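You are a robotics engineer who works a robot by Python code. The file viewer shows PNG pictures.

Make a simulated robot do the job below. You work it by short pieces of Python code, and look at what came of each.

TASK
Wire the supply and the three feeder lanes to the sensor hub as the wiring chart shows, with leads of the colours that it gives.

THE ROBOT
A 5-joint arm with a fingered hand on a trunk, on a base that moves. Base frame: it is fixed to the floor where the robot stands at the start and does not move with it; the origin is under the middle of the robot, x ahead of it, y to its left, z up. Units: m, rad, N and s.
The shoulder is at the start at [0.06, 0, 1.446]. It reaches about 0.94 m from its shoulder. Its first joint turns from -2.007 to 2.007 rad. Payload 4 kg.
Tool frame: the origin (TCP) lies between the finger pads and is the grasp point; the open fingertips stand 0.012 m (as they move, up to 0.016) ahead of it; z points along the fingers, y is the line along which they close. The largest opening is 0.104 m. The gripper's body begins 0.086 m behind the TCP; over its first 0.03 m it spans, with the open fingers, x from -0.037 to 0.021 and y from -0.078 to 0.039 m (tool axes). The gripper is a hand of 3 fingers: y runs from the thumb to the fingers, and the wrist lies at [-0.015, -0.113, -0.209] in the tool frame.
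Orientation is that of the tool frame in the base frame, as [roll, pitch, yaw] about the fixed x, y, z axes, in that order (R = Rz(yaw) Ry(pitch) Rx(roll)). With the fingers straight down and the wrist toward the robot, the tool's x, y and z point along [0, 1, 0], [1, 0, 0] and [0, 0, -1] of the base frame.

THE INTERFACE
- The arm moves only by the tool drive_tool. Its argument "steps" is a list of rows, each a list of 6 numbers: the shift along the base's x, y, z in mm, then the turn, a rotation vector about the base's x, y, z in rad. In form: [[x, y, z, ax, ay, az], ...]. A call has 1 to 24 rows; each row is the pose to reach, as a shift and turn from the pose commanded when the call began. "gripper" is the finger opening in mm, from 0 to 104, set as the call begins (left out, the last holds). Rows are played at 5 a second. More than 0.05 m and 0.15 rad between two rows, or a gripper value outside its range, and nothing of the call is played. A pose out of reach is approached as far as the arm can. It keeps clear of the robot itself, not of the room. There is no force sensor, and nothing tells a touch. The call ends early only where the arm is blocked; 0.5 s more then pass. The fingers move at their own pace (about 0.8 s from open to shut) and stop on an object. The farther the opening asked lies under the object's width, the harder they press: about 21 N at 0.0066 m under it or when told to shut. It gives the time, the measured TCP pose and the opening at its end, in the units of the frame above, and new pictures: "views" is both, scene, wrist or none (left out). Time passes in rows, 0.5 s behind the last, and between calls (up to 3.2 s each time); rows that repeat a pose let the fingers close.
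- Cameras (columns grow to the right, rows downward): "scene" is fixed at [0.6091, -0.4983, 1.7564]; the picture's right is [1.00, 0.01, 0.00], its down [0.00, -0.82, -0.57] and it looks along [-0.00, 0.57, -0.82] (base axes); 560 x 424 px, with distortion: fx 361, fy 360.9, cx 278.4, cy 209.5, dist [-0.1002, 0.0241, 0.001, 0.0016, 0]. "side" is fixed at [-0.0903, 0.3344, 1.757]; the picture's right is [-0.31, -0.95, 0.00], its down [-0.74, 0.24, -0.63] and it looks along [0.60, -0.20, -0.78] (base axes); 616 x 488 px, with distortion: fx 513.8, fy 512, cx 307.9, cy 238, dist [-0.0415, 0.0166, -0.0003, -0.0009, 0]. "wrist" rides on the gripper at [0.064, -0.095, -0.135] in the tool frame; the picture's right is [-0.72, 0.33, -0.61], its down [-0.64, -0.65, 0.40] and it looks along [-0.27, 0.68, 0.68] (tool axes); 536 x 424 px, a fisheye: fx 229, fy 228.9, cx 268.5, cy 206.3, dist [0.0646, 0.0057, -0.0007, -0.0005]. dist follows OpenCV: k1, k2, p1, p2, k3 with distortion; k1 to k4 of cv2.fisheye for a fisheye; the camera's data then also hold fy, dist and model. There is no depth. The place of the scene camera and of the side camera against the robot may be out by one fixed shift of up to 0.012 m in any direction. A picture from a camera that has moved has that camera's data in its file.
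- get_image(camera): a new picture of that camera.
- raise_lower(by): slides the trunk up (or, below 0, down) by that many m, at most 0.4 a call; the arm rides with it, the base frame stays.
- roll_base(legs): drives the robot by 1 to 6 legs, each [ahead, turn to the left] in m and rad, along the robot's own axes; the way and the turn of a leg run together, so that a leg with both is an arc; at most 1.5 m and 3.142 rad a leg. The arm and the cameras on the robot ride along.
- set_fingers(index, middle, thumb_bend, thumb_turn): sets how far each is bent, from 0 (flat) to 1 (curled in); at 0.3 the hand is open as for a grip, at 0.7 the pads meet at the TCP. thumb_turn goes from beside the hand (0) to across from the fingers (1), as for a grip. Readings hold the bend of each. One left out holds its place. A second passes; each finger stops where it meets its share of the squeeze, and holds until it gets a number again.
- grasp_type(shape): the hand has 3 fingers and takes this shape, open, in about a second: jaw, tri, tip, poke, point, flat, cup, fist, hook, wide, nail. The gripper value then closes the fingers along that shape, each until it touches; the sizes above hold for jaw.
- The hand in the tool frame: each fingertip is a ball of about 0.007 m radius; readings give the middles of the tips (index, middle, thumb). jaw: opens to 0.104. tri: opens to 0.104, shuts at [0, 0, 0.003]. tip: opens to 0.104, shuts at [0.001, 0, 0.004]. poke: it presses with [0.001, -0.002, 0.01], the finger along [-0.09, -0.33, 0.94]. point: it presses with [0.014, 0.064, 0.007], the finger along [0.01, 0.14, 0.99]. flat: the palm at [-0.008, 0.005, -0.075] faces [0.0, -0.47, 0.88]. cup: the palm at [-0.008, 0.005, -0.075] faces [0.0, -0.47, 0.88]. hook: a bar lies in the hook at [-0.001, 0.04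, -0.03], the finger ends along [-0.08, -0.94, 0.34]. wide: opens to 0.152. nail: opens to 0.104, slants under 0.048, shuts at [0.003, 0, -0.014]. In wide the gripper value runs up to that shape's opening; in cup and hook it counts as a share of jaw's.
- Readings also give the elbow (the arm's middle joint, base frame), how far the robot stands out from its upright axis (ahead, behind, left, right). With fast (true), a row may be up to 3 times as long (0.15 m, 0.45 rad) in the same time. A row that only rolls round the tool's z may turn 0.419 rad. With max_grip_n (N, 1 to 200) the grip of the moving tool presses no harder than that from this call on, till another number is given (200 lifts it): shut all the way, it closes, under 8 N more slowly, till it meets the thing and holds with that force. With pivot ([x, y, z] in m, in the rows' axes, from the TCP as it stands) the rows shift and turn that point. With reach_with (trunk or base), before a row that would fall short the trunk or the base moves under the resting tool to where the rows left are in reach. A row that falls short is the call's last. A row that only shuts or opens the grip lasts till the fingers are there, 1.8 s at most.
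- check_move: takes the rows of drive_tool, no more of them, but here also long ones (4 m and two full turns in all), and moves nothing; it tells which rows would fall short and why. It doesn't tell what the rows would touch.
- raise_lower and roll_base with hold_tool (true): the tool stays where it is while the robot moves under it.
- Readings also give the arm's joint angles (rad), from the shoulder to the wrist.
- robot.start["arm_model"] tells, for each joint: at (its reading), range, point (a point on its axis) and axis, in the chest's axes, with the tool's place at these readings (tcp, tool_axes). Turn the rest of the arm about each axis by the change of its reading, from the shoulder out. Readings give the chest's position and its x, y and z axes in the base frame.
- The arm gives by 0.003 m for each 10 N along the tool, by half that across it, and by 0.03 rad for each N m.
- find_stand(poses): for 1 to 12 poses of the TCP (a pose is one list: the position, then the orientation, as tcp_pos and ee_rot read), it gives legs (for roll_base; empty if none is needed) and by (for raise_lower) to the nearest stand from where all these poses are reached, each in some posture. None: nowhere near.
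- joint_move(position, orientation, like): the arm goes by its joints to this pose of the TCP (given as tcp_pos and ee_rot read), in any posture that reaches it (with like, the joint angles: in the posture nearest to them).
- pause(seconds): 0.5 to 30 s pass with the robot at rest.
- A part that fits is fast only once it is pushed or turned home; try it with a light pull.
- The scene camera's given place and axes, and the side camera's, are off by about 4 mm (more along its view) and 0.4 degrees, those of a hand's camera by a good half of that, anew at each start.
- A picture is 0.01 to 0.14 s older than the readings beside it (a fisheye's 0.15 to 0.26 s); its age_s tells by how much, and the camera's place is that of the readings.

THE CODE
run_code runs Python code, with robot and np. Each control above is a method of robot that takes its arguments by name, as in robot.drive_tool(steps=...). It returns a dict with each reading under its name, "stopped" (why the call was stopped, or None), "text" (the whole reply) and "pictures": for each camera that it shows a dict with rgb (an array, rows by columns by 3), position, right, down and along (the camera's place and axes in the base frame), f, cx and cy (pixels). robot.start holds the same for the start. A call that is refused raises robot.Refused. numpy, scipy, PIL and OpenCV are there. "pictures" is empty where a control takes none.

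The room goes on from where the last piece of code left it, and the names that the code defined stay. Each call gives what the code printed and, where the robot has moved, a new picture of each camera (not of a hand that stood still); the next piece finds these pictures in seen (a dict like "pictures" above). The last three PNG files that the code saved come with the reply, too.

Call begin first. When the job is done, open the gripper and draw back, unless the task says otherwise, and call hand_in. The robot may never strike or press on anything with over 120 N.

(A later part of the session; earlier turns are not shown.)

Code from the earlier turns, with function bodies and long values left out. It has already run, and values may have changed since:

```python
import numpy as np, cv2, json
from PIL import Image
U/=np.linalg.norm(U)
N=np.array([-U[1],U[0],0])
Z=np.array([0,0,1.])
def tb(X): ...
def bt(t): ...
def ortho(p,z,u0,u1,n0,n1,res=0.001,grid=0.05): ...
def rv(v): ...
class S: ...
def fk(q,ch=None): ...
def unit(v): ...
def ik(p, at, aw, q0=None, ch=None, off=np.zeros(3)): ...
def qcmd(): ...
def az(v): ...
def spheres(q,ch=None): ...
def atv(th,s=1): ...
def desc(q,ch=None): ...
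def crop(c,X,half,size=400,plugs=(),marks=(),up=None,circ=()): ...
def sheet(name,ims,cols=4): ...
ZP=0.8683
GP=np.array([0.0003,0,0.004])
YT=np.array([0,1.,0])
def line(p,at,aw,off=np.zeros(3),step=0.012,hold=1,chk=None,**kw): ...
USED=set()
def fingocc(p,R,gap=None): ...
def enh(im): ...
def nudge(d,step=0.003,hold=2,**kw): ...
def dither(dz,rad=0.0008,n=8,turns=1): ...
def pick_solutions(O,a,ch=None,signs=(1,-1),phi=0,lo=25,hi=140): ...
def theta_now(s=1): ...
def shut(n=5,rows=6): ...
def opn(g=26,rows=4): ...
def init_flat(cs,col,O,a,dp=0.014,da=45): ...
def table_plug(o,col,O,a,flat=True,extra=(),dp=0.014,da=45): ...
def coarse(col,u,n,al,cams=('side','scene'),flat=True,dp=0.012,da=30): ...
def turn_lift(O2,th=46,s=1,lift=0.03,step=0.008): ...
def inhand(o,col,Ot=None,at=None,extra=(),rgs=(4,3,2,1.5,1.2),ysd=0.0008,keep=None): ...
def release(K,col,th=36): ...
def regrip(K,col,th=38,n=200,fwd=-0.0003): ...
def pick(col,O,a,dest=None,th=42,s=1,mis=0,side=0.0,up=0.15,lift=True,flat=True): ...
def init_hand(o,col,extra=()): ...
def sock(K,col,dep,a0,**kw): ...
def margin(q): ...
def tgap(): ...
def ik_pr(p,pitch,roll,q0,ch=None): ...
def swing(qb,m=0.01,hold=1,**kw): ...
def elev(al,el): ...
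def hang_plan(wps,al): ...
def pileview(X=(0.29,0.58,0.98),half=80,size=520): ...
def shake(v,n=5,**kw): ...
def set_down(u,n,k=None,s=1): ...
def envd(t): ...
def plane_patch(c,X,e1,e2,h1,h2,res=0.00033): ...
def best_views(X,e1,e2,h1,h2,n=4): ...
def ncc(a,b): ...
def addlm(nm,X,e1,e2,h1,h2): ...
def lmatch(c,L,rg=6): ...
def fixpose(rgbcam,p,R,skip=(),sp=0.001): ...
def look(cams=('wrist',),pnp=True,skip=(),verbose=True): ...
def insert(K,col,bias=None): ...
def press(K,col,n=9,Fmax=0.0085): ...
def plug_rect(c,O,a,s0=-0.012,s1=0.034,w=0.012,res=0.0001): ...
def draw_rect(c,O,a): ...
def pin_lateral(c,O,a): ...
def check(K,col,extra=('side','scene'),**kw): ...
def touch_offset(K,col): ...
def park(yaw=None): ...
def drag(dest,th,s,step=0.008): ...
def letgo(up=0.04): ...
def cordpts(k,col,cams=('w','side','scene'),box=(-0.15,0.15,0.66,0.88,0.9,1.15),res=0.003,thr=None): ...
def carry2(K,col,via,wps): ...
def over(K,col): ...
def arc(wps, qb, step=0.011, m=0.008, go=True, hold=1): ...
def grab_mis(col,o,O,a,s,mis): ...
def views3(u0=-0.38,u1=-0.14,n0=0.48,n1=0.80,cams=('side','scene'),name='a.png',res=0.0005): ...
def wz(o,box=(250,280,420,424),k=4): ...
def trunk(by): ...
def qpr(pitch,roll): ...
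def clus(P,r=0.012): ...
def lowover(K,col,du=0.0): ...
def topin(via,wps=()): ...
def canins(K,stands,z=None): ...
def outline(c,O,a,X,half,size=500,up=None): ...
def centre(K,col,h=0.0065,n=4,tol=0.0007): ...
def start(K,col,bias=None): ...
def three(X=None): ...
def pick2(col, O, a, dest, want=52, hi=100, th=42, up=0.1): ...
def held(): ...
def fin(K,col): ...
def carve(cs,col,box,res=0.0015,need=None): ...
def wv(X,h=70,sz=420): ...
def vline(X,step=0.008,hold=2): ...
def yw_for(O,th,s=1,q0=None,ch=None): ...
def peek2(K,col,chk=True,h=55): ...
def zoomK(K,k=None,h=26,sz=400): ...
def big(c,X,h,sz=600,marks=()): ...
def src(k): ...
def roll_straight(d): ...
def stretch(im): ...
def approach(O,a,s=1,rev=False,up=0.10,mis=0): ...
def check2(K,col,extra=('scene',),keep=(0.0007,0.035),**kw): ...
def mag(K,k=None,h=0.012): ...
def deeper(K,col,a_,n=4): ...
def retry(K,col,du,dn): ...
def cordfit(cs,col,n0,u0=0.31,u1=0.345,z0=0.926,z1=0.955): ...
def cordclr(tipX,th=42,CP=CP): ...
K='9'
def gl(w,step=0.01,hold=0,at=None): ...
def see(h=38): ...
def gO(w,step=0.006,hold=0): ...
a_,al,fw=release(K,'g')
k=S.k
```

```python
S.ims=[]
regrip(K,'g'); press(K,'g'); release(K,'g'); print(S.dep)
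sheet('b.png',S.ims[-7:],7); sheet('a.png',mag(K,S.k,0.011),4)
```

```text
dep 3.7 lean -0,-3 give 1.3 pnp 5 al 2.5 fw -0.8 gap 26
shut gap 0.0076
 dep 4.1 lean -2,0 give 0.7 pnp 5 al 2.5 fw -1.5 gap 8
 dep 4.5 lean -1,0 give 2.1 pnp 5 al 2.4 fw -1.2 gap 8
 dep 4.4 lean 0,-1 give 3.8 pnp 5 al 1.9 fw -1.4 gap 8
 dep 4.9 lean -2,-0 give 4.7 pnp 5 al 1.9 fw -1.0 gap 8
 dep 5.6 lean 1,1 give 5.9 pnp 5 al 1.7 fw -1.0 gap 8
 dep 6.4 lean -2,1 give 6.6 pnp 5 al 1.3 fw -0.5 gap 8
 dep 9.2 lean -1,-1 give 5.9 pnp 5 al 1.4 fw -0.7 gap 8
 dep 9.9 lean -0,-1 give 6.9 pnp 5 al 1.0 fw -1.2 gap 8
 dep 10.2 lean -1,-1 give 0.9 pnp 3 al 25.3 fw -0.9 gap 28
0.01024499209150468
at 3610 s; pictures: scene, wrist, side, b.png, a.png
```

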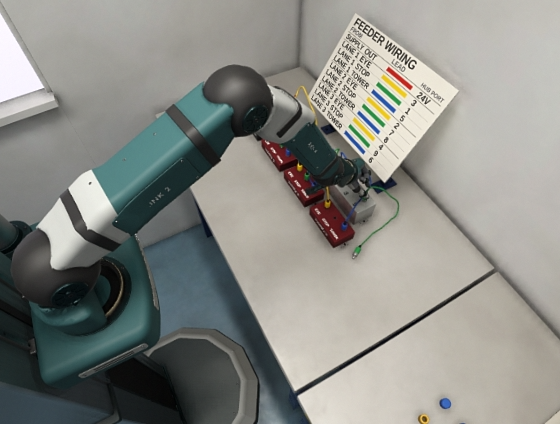

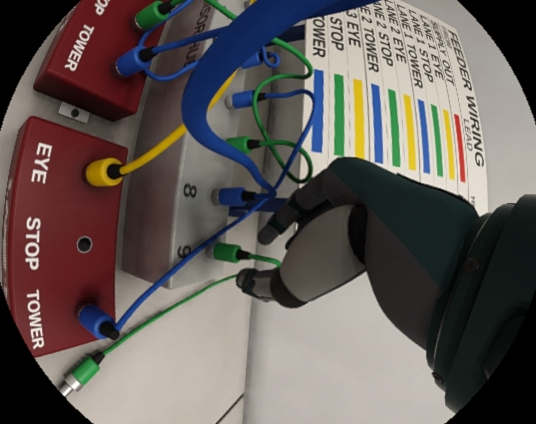

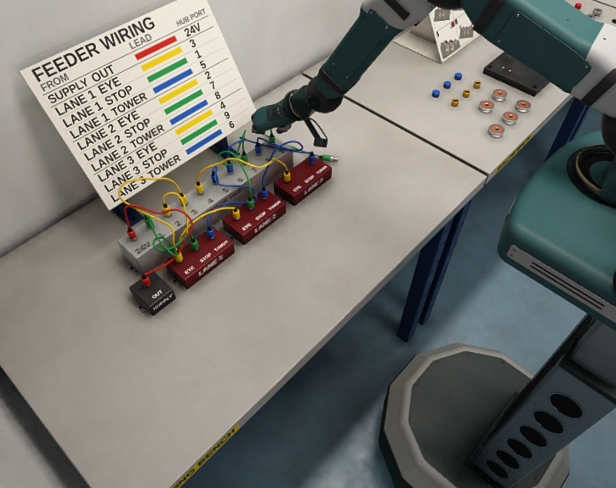

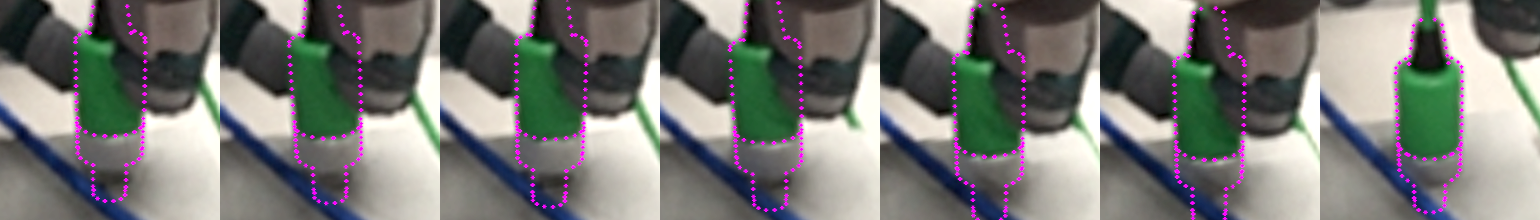

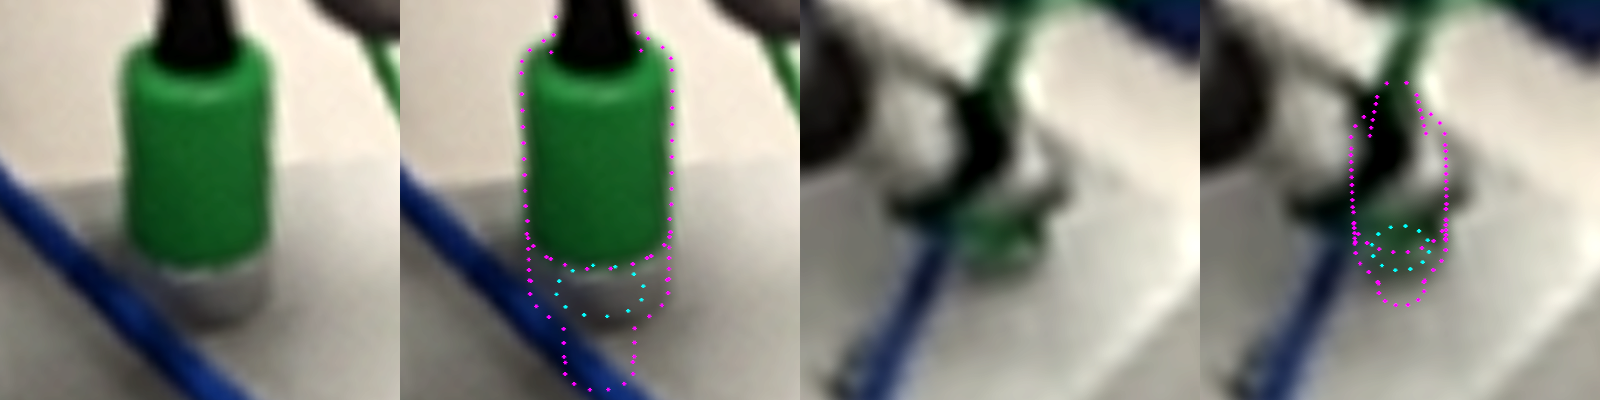

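```python
USED.add('9')
nudge(Z*0.006-N*0.03+U*0.002,step=0.007,hold=0); nudge(-N*0.025+U*0.03+Z*0.008,step=0.008,hold=1)
a1=three((0.30,0.73,0.99))
nudge(U*0.03-N*0.05+Z*0.0,step=0.01,hold=2); S.K=None
k=look(('wrist','side','scene')); S.w=k['w'];S.side=k['side'];S.scene=k['scene']
sheet('a.png',a1+three((0.33,0.73,0.97)),3)
Image.fromarray(np.hstack([ortho(k[c],ZP,0.33,0.60,0.58,0.90,0.0006) for c in ('scene','side','w')])).save('b.png')
```

```text
pnp 10 bad [] true-cmd [-1.   1.2  0.2]
at 3616 s; pictures: scene, wrist, side, a.png, b.png
```

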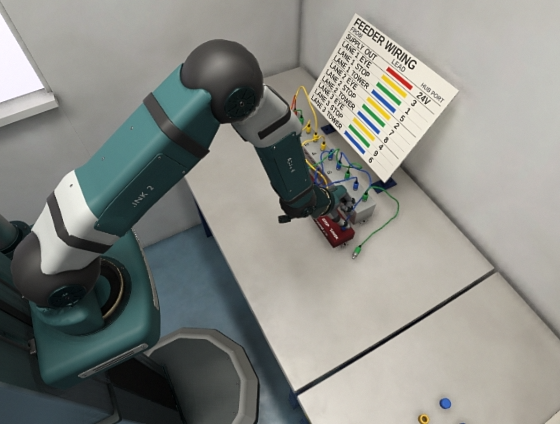

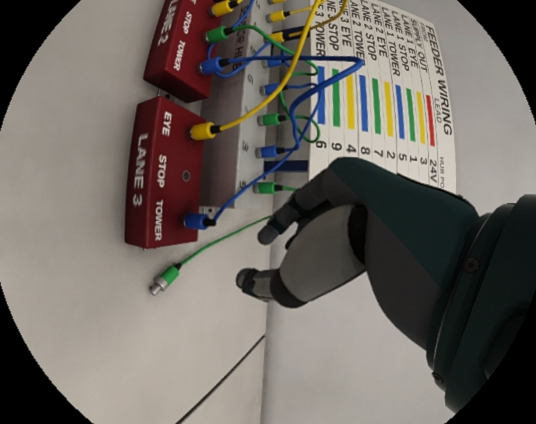

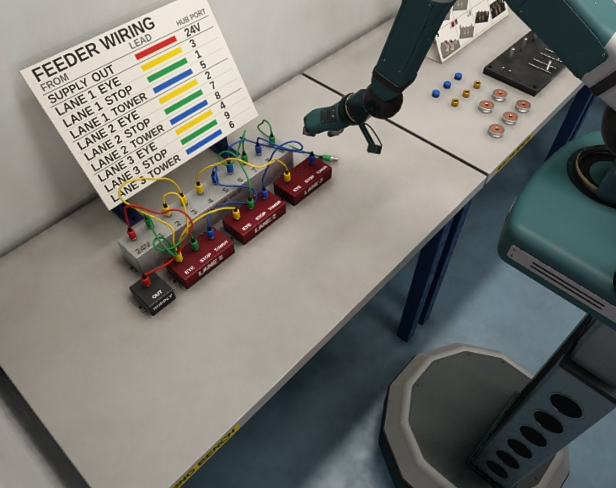

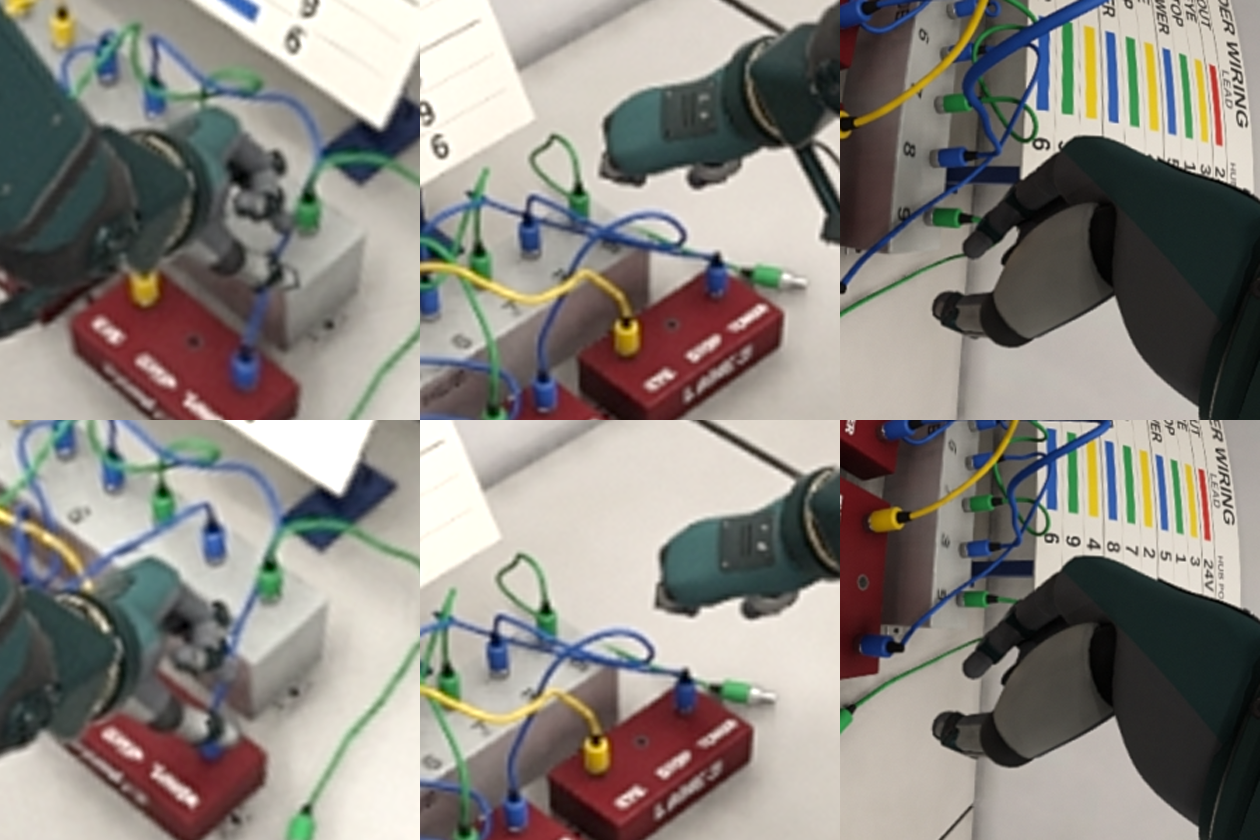

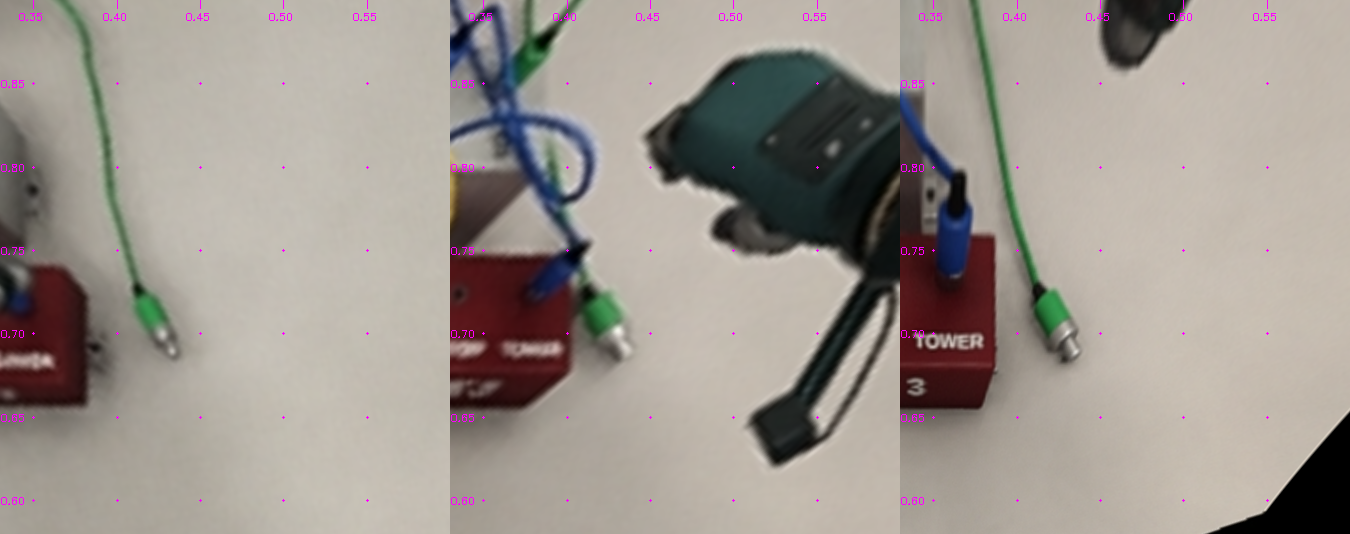

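```python
O1,a1=coarse('g',0.421,0.711,300,cams=('side','scene','w'))
for m in (0,8,15,22,30):
    for s,th,q,yw in pick_solutions(O1,rv(Z*np.radians(m))@a1,signs=(-1,),lo=36,hi=144): print(m,s,round(th),desc(q),round(margin(q),2))
```

```text
coarse [0.4216 0.7104 0.8681] az 300 a_z -0.00 score 28.4 {'rms': 0.26, 'n': [60, 81, 73], 'sd': array([0.16, 0.1 , 0.16])}
8 -1 142 q=[ 0.1   1.39  1.73 -1.04  1.13] psi=84 zaz=128 yaz=38 clr=(0.0038, 'table', 5) 0.83
15 -1 128 q=[ 0.1   1.29  1.74 -0.78  0.92] psi=84 zaz=135 yaz=45 clr=(0.0118, 'table', 5) 0.82
22 -1 119 q=[ 0.09  1.25  1.72 -0.62  0.74] psi=85 zaz=142 yaz=52 clr=(0.0162, 'table', 2) 0.85
30 -1 111 q=[ 0.09  1.22  1.69 -0.49  0.56] psi=85 zaz=150 yaz=60 clr=(0.0176, 'table', 2) 0.88
at 3616 s; pictures: none, as the robot has not moved
```

```python
PZ=ZP+0.0012
def pusher_q(w,pitch=None):
    X=bt(w); q0,e=ik_pr(X,2.55,0.0,qcmd()); R=fk(q0)[1]; yw=unit(R[:,1]*[1,1,0]); q,e=ik(X,YT,yw,q0,None,GP); return q,yw
P0=np.array([0.3985,0.727,PZ]); q,ywp=pusher_q(P0); print(desc(q),az(ywp)); 
X_,R_=spheres(q); print(np.round(tb(X_),3)[:15])
qm,_=pusher_q(P0+[0.015,-0.01,0.10]); print(desc(qm))
shut(5,3); swing(qm,step=0.018,dr=0.08,m=0.02,hold=0)
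line(bt(P0+[0,0,0.03]),YT,ywp,GP,0.01,hold=2); k=look(('wrist','side','scene')); ep=tb(k['p']-S.pc); print(np.round(ep*1000,1),S.r['fingertips'])
O1,a1,c=table_plug(k,'g',O1,a1,dp=0.006,da=15)
sheet('a.png',wv((0.41,0.72,0.88),50),3)
```

```text
q=[ 0.02  1.22  1.55 -0.27 -0.  ] psi=89 zaz=-1 yaz=89 clr=(0.0143, 'lanes', 3) 89.00240683277872
[[0.399 0.744 0.871]
 [0.399 0.71  0.871]
 [0.399 0.757 0.892]
 [0.398 0.697 0.894]
 [0.399 0.765 0.914]
 [0.414 0.752 0.902]
 [0.408 0.723 0.921]
 [0.395 0.687 0.918]
 [0.395 0.682 0.948]
 [0.406 0.752 0.949]
 [0.407 0.717 0.974]
 [0.408 0.682 0.999]
 [0.412 0.652 1.032]
 [0.412 0.614 1.083]
 [0.331 0.628 1.016]]
q=[ 0.04  0.94  1.75 -0.19 -0.  ] psi=88 zaz=-2 yaz=88 clr=(0.0711, 'plugs', 3)
shut gap 0.0
pnp 6 bad [] true-cmd [-1.9  0.7  0.4]
[-1.9  0.7  0.4] [[0.0007, 0.0069, 0.0041], [-0.0103, -0.0019, -0.0569], [-0.0002, -0.0049, 0.0027]]
plug [0.4216 0.7105 0.8683] az 300.3 a_z 0.000 score 12.9 {'rms': 0.25, 'n': [68], 'sd': array([0.11, 0.1 , 0.1 ])}
at 3624 s; pictures: scene, wrist, side, a.png
```

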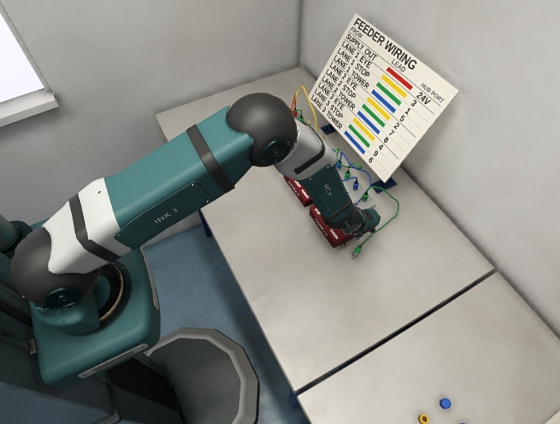

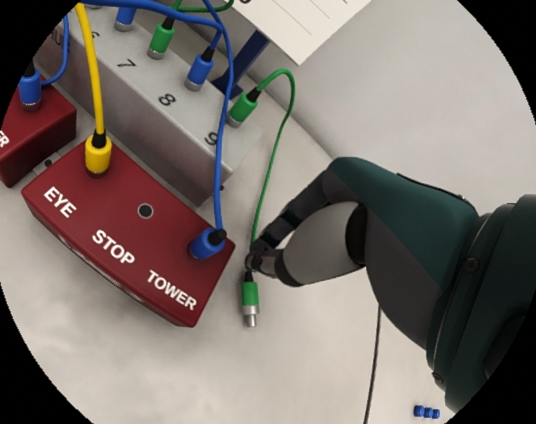

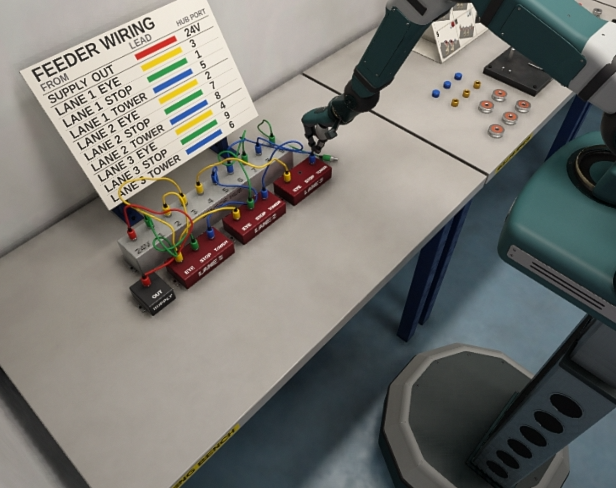

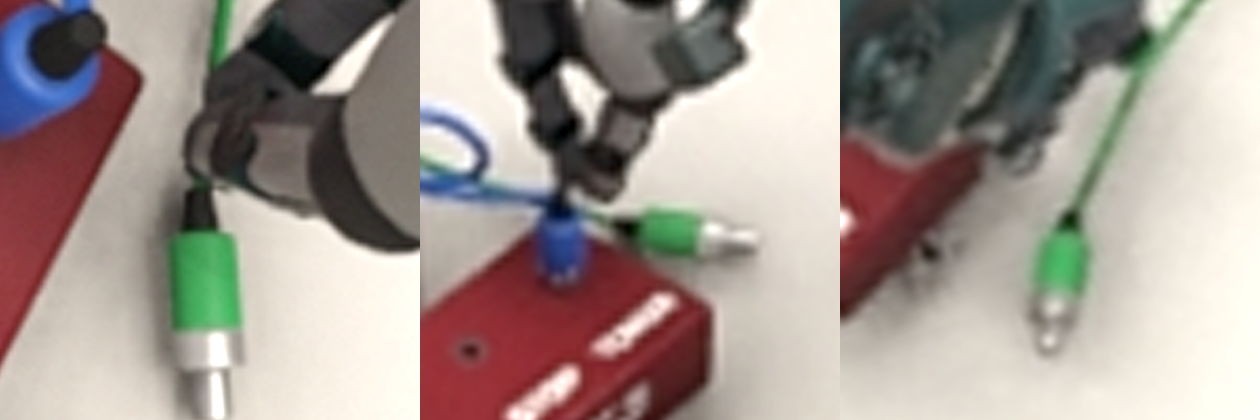

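```python
def pl(w,step=0.004,hold=2):
    w=np.array(w,float); X=bt(w-ep); q0,e=ik_pr(X,2.50,0.0,qcmd()); R=fk(q0)[1]; line(X,YT,unit(R[:,1]*[1,1,0]),GP,step,hold=hold)
def seeplug(O,a,dp=0.014,da=30):
    k=look(('wrist','side','scene'),verbose=False); c=dict(k['w']); c['occ']=fingocc(k['p'],k['R'],k['r']['finger_gap'])
    O,a,s_=init_flat([c,k['scene'],k['side']],'g',O,a,dp,da); print('plug',np.round(tb(O),4),'az %.0f score %.1f'%(az(a)%360,s_)); return O,a,k
ims=[]
pl([0.3985,0.726,PZ+0.012],0.006,0); pl([0.3985,0.726,PZ],0.004,1)
for w in [(0.414,0.726),(0.427,0.724)]:
    pl([*w,PZ]); O1,a1,k=seeplug(O1,a1); ims+=[enh(crop(k['w'],bt([0.43,0.71,ZP]),55,400)),enh(crop(k['scene'],bt([0.43,0.71,ZP]),24,400))]
sheet('a.png',ims,4)
```

```text
plug [0.4328 0.7133 0.8683] az 300 score 17.9
plug [0.4426 0.7147 0.8683] az 290 score 13.5
at 3630 s; pictures: scene, wrist, side, a.png
```

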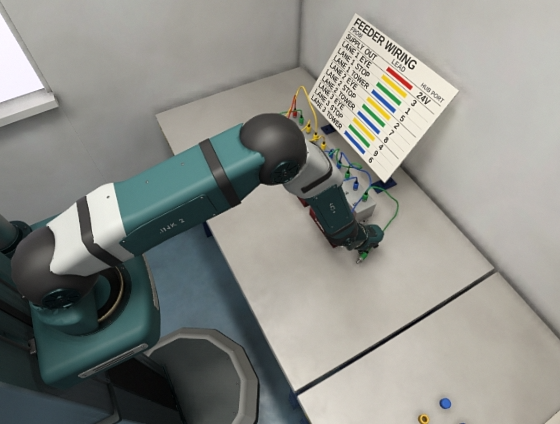

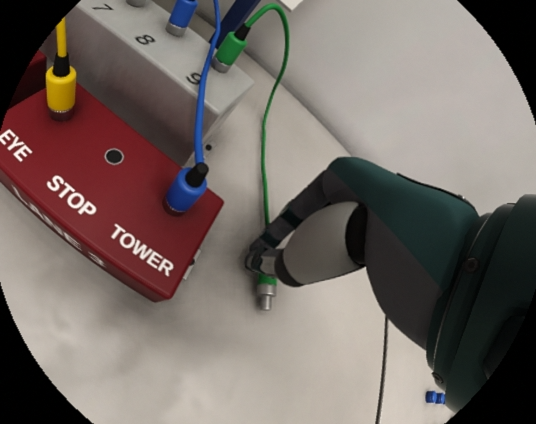

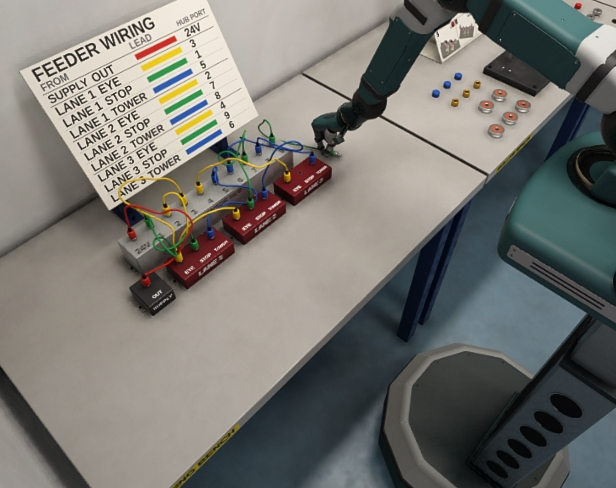

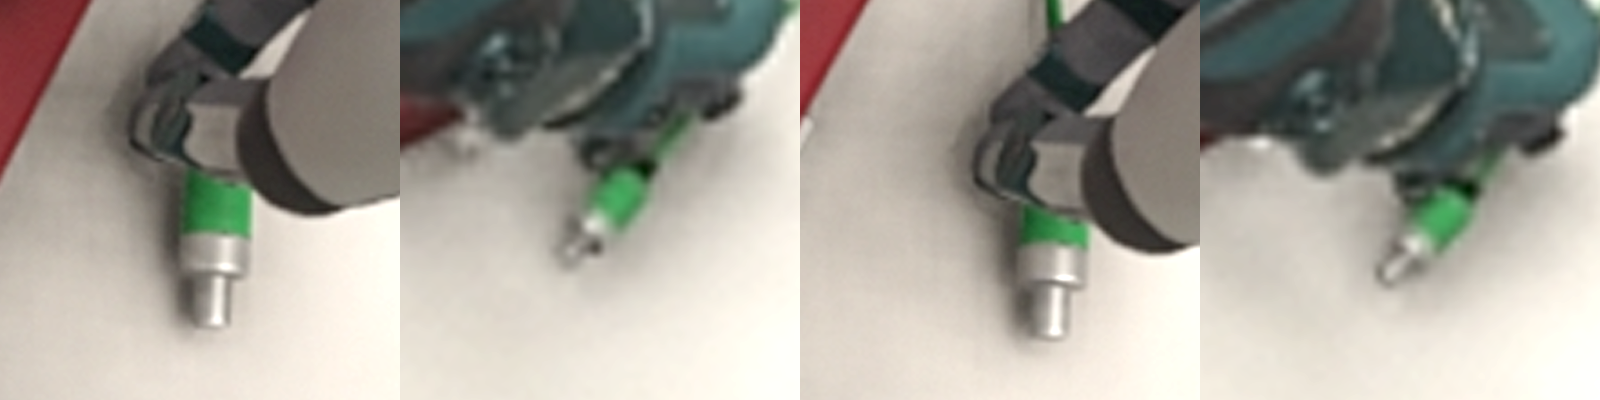

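```python
ims=[]
pl([0.424,0.737,PZ],0.004,0)
for w in [(0.445,0.739),(0.462,0.738),(0.478,0.733)]:
    pl([*w,PZ]); O1,a1,k=seeplug(O1+U*0.008,a1,dp=0.016); ims+=[enh(crop(k['w'],O1,55,400)),enh(crop(k['side'],O1,32,400))]
sheet('a.png',ims[0::2]+ims[1::2],3)
```

```text
plug [0.4598 0.7183 0.8683] az 295 score 23.3
plug [0.4798 0.7163 0.8683] az 285 score 22.4
plug [0.497  0.7143 0.8683] az 295 score 22.1
at 3638 s; pictures: scene, wrist, side, a.png
```

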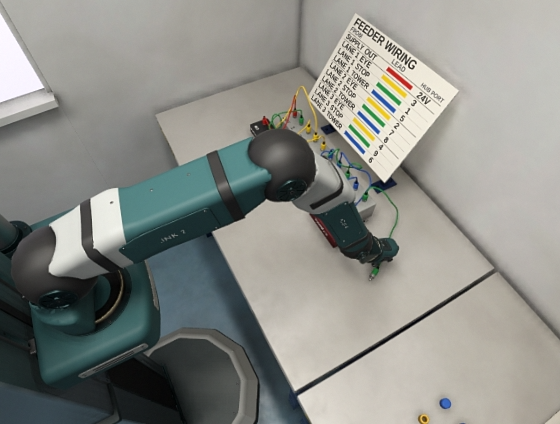

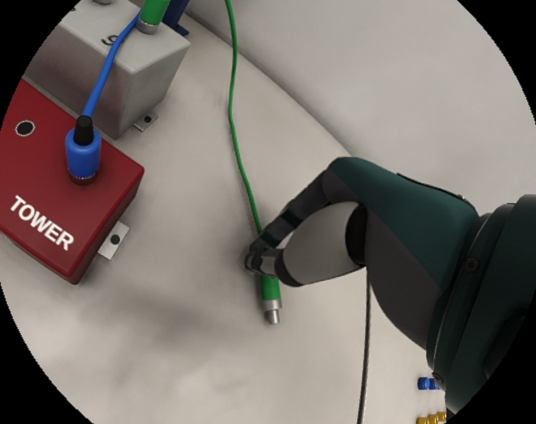

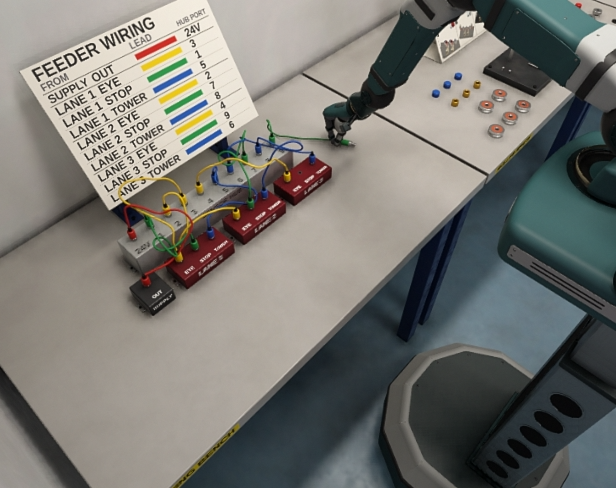

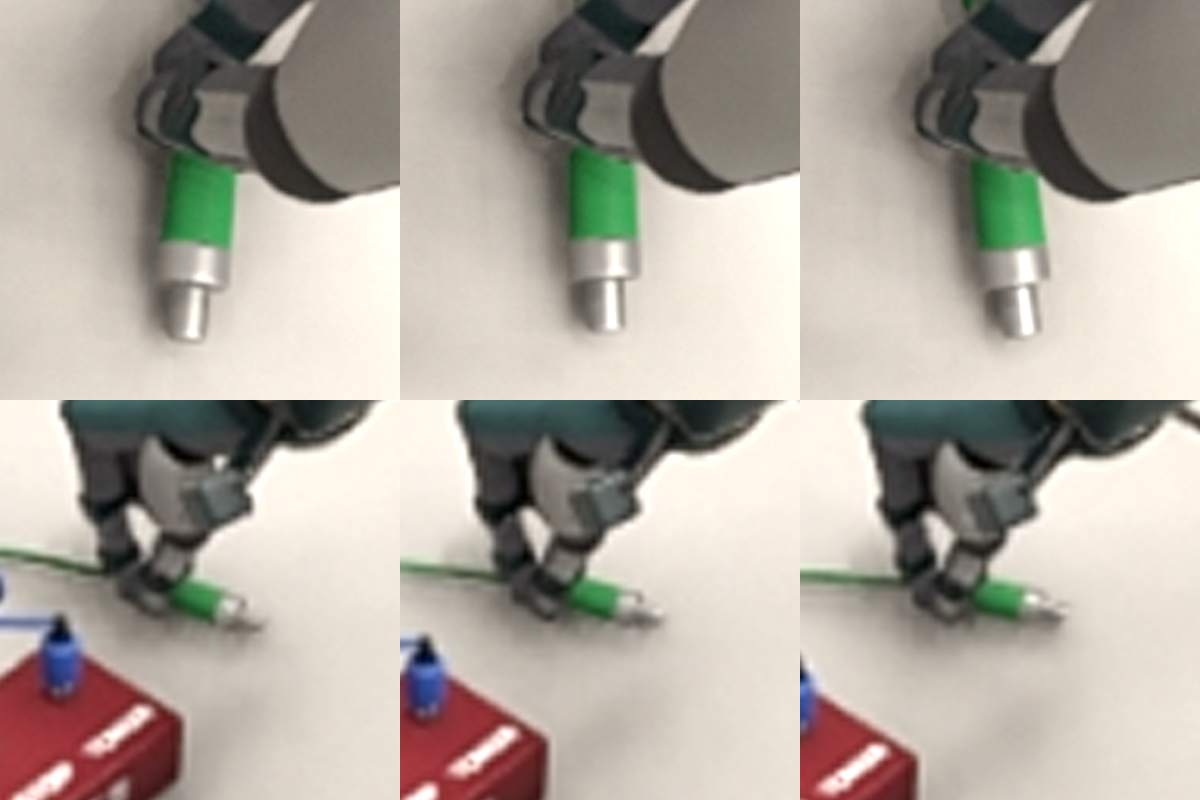

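```python
pl([0.474,0.733,PZ+0.003],0.004,0); pl([0.474,0.72,PZ+0.05],0.01,2); opn(26,3)
k=look(('wrist','side','scene')); S.w=k['w'];S.side=k['side'];S.scene=k['scene']
O1,a1=coarse('g',*tb(O1)[:2],az(a1),cams=('side','scene','w'),dp=0.02)
for m in (0,8,15,22,30):
    for s,th,q,yw in pick_solutions(O1,rv(Z*np.radians(m))@a1,signs=(-1,),lo=36,hi=144): print(m,s,round(th),desc(q),round(margin(q),2))
print([ (j['range']) for j in robot.start['arm_model']['joints']] if isinstance(robot.start['arm_model'],dict) and 'joints' in robot.start['arm_model'] else robot.start['arm_model'])
Image.fromarray(np.hstack([ortho(k[c],ZP,0.33,0.60,0.58,0.90,0.0006) for c in ('scene','side','w')])).save('b.png')
```

```text
pnp 3 bad [] true-cmd [-1.8 -0.  -0.2]
coarse [0.4915 0.7126 0.868 ] az 298 a_z -0.01 score 23.7 {'rms': 0.25, 'n': [59, 81, 53], 'sd': array([0.12, 0.09, 0.18])}
8 -1 133 q=[ 0.21  1.32  1.72 -0.84  0.99] psi=78 zaz=126 yaz=36 clr=(0.0091, 'table', 5) 0.85
15 -1 122 q=[ 0.21  1.27  1.7  -0.65  0.81] psi=78 zaz=133 yaz=43 clr=(0.0149, 'table', 5) 0.87
22 -1 114 q=[ 0.2   1.24  1.67 -0.52  0.64] psi=78 zaz=140 yaz=50 clr=(0.0169, 'table', 2) 0.9
30 -1 107 q=[ 0.2   1.22  1.64 -0.42  0.46] psi=79 zaz=148 yaz=58 clr=(0.018, 'table', 2) 0.93
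{'at': [-0.00628, 1.17094, 0.0, 2.56005, 0.0, -1.23517, 0.00541], 'range': [[-1.95477, 1.95477], [-0.31416, 2.70526], [0.0, 0.0], [0.03491, 2.56563], [0.0, 0.0], [-2.00713, 2.00713], [-3.00197, 3.00197]], 'point': [[0.06, -0.0001, -0.0999], [0.06, -0.0001, 0.0001], [0.1537, 0.0005, 0.0397], [0.3871, 0.002, 0.0978], [0.3551, 0.0018, -0.0173], [0.2211, 0.0009, -0.2178], [0.2632, 0.0012, -0.2737]], 'axis': [[0.0, 0.0001, -1.0], [-0.0063, 1.0, 0.0001], [0.0, 0.0, 0.0], [-0.0063, 1.0, 0.0001], [0.0, 0.0, 0.0], [-0.0063, 1.0, 0.0001], [0.6018, 0.0039, -0.7986]], 'slides': [False, False, False, False, False, False, False], 'tcp': [0.3345, 0.0169, -0.427], 'tool_axes': [[-0.0021, 1.0, 0.0033], [1.0, 0.0021, 0.0], [0.0, 0.0033, -1.0]]}
at 3642 s; pictures: scene, wrist, side, b.png
```

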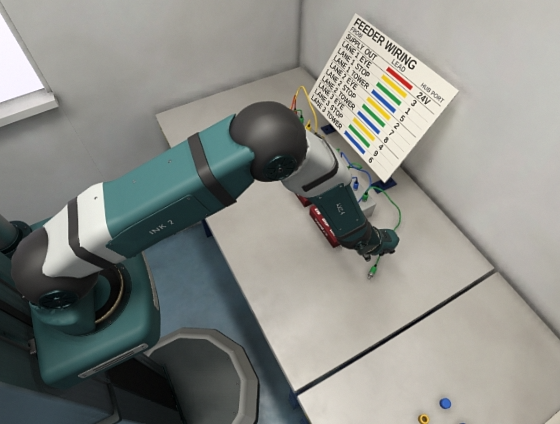

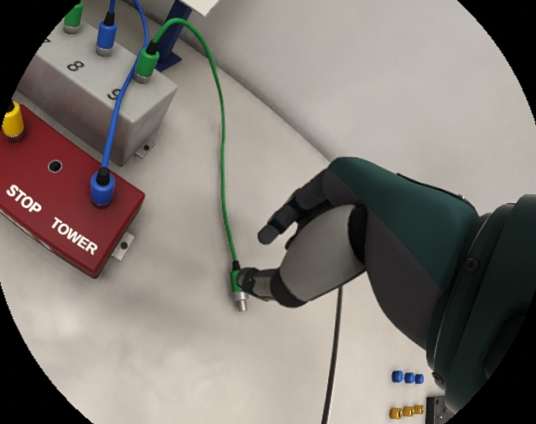

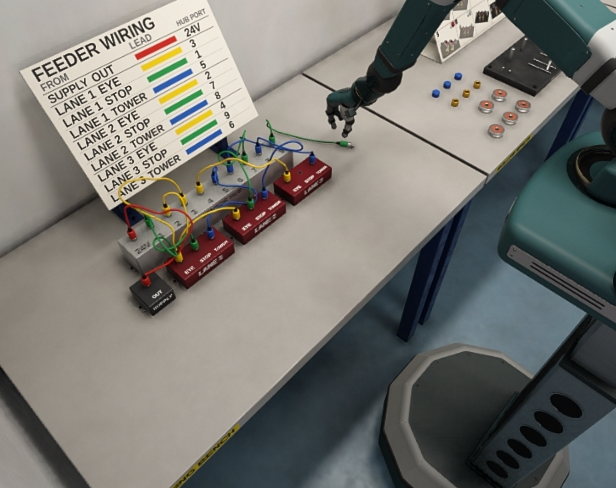

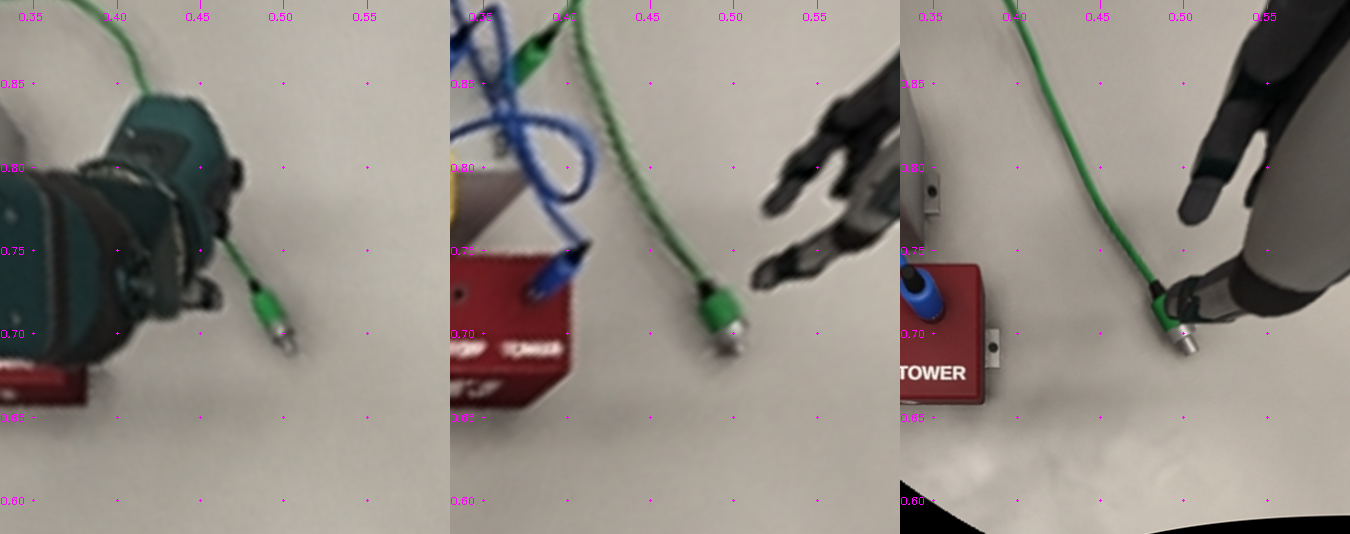

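```python
for (u_,n_),pt,ro in [((0.46,0.68),3.14,0.3),((0.44,0.65),3.14,1.2),((0.40,0.615),3.2,2.0),((0.355,0.60),3.2,2.4),((0.355,0.60),3.4,2.5),((0.355,0.60),3.5,2.6),((0.355,0.60),3.55,2.75)]:
    q,e=ik_pr(bt([u_,n_,0.878]),pt,ro,qcmd()); R=fk(q)[1]; pin=-R[:,0]
    print(pt,ro,'e %.4f'%e,desc(q),'pin az %.0f el %.0f ytilt %.0f'%(az(pin)%360,np.degrees(np.arcsin(pin[2])),np.degrees(np.arcsin(R[2,1]))),'m %.2f'%margin(q))
ok=pick('g',O1,a1,s=-1,mis=12,lift=False,up=0.06); print(ok,tgap(),theta_now(-1))
```

```text
3.14 0.3 e 0.0000 q=[0.14 1.33 1.13 0.69 0.3 ] psi=82 zaz=-116 yaz=65 clr=(0.0034, 'table', 2) pin az 334 el -0 ytilt -37 m 1.09
3.14 1.2 e 0.0000 q=[0.14 1.19 1.46 0.49 1.2 ] psi=82 zaz=-167 yaz=13 clr=(0.0033, 'table', 2) pin az 283 el -0 ytilt -37 m 1.11
3.2 2.0 e 0.0000 q=[0.04 1.11 1.67 0.42 2.  ] psi=87 zaz=157 yaz=-29 clr=(0.0042, 'table', 2) pin az 243 el 3 ytilt -36 m 0.90
3.2 2.4 e 0.0000 q=[-0.07  1.09  1.74  0.37  2.4 ] psi=94 zaz=140 yaz=-45 clr=(0.0048, 'table', 2) pin az 227 el 2 ytilt -35 m 0.60
3.4 2.5 e 0.0000 q=[-0.08  1.15  1.56  0.69  2.5 ] psi=95 zaz=149 yaz=-54 clr=(0.0106, 'table', 2) pin az 220 el 9 ytilt -25 m 0.50
3.5 2.6 e 0.0000 q=[-0.09  1.2   1.45  0.85  2.6 ] psi=95 zaz=152 yaz=-59 clr=(0.014, 'table', 2) pin az 214 el 10 ytilt -19 m 0.40
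3.55 2.75 e 0.0000 q=[-0.1   1.22  1.39  0.93  2.75] psi=96 zaz=146 yaz=-66 clr=(0.0164, 'table', 2) pin az 206 el 9 ytilt -15 m 0.25
  sol 126 q=[ 0.21  1.29  1.71 -0.72  0.88] psi=78 zaz=130 yaz=40 clr=(0.0127, 'table', 5)
plug [0.4928 0.7124 0.8683] az 299.4 a_z -0.001 score 12.2 {'rms': 0.23, 'n': [60], 'sd': array([0.11, 0.09, 0.1 ])}
shut gap 0.0082
True 0.010299999999999998 123.66500785977978
at 3653 s; pictures: scene, wrist, side, a.png
```

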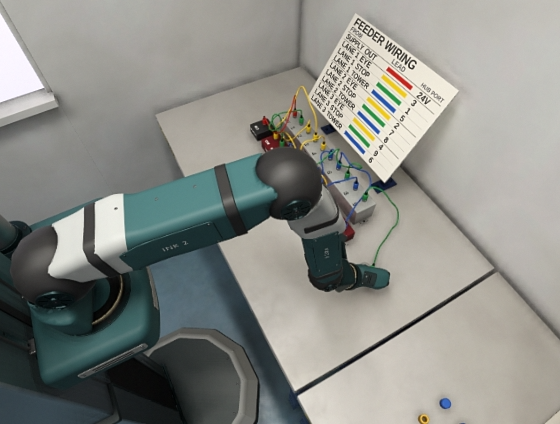

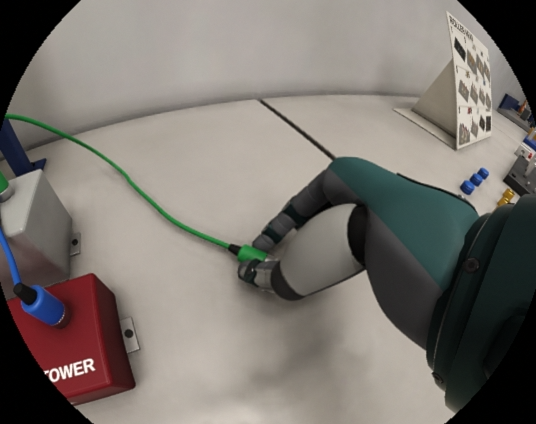

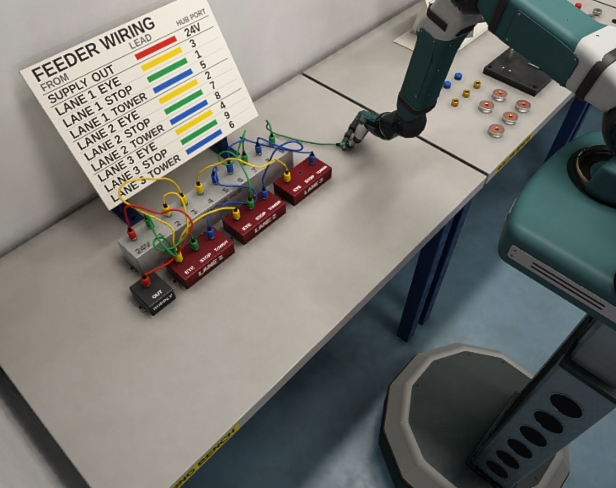

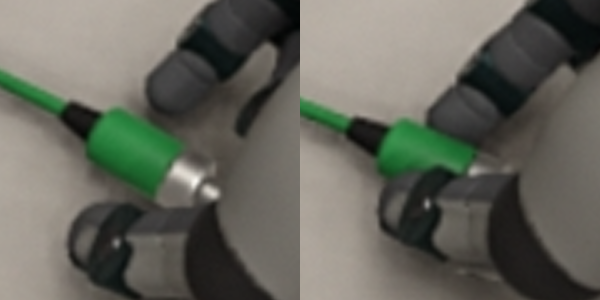

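```python
turn_lift(bt([0.492,0.705,0]),84,-1,lift=0.025); held(); print(desc(qcmd()),tgap())
wps=[(0.475,0.665,0.895,0.35),(0.44,0.625,0.895,0.65),(0.39,0.603,0.893,0.9),(0.352,0.598,0.888,1.0)]
arc(wps,qpr(3.55,2.7),step=0.009,hold=2); held(); print(desc(qcmd()),tgap())
k=look(('wrist','side','scene')); S.at=atv(84,-1); init_hand(k,'g'); inhand(k,'g',extra=('side','scene'),rgs=(5,4,3,2,1.5)); print(np.round(tb(S.plug[0]),4),np.round(tb(S.plug[1]),3),az(S.plug[1])%360)
X=S.plug[0]; sheet('a.png',[stretch(crop(k[c],X,h,460,[S.plug])) for c,h in (('w',40),('scene',20),('side',26))],3)
```

```text
lifted gap 0.0083 theta 84
q=[ 0.16  1.13  1.66 -0.3  -0.17] psi=81 zaz=-2 yaz=88 clr=(0.0436, 'table', 2) 0.010800000000000002
arc 41 (0.0203, 'table', 2) margin 0.30
q=[-0.1   1.2   1.42  0.94  2.7 ] psi=96 zaz=151 yaz=-63 clr=(0.0261, 'table', 2) 0.010800000000000002
pnp 4 bad [] true-cmd [-2.  -1.4  0.3]
inhand O [ 2.6 -2.7  4.3] th -88.9 ay 0.1 tip [-24.8  -2.6   4.8] fwd 0.3 gap 0.0078 {'rms': 0.17, 'n': [31, 53, 8], 'sd': array([0.19, 0.11, 0.28])}
[0.3498 0.6008 0.8845] [-0.862 -0.484  0.151] 209.3277271394723
at 3671 s; pictures: scene, wrist, side, a.png
```

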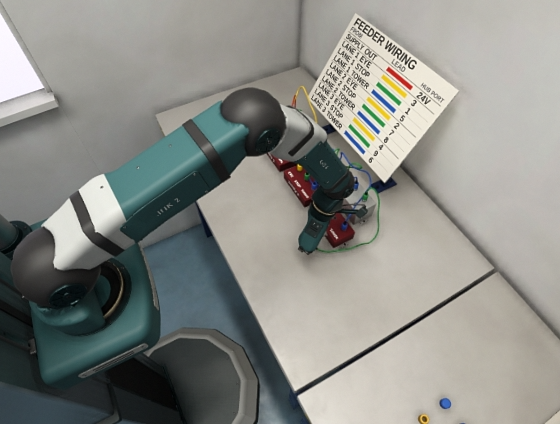

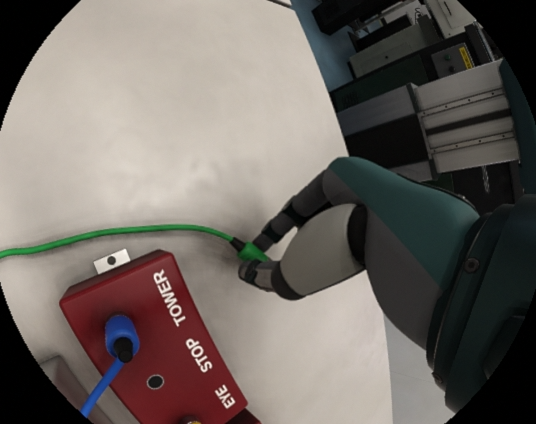

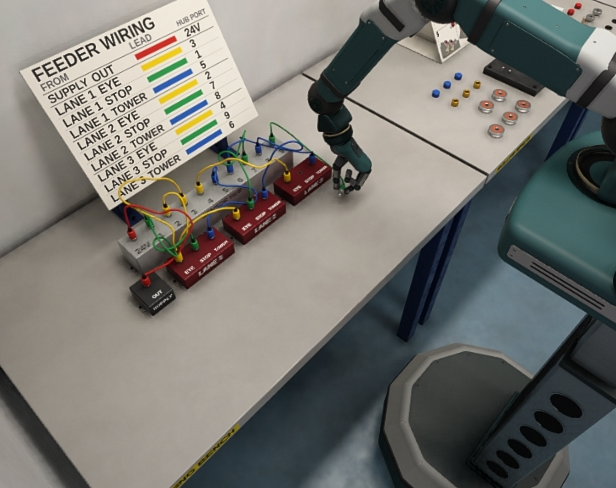

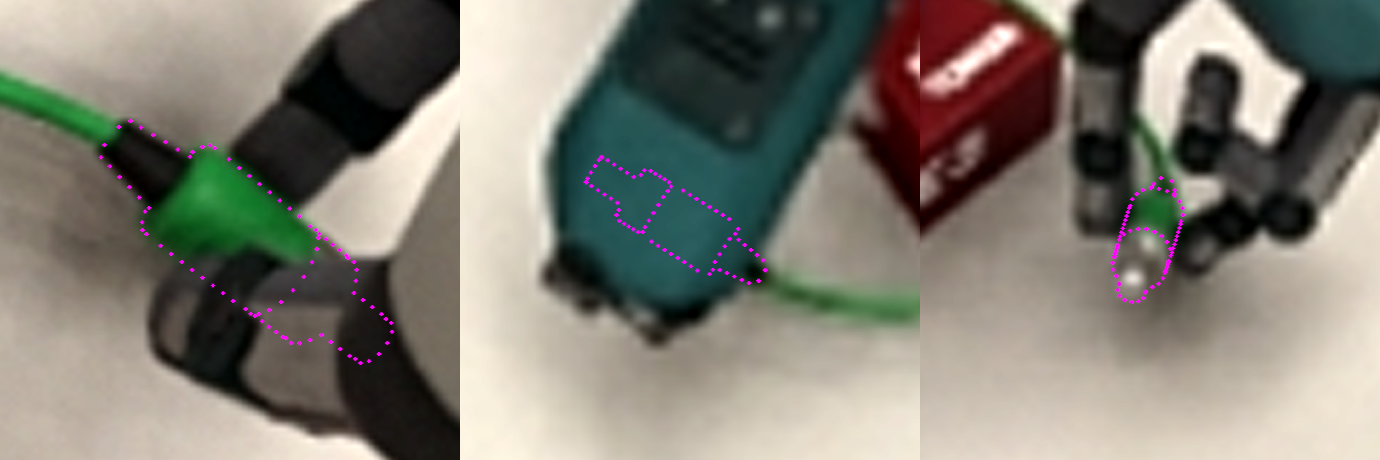

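```python
nudge(-Z*0.0128,step=0.004,hold=2); opn(18,4); opn(24,3); k=look(('wrist','side','scene'),verbose=False); im0=enh(crop(k['w'],S.plug[0]-Z*0.015,60,460))
nudge(Z*0.035,step=0.007,hold=3); opn(28,2)
k=look(('wrist','side','scene')); S.w=k['w'];S.side=k['side'];S.scene=k['scene']
sheet('a.png',[im0,enh(crop(k['w'],S.plug[0]-Z*0.015,60,460)),enh(crop(k['side'],S.plug[0]-Z*0.015,40,460))],3)
Image.fromarray(np.hstack([ortho(k[c],ZP,0.28,0.50,0.52,0.78,0.0006) for c in ('scene','side','w')])).save('b.png')
```

```text
pnp 4 bad [] true-cmd [-1.5 -1.1 -0.6]
at 3679 s; pictures: scene, wrist, side, a.png, b.png
```

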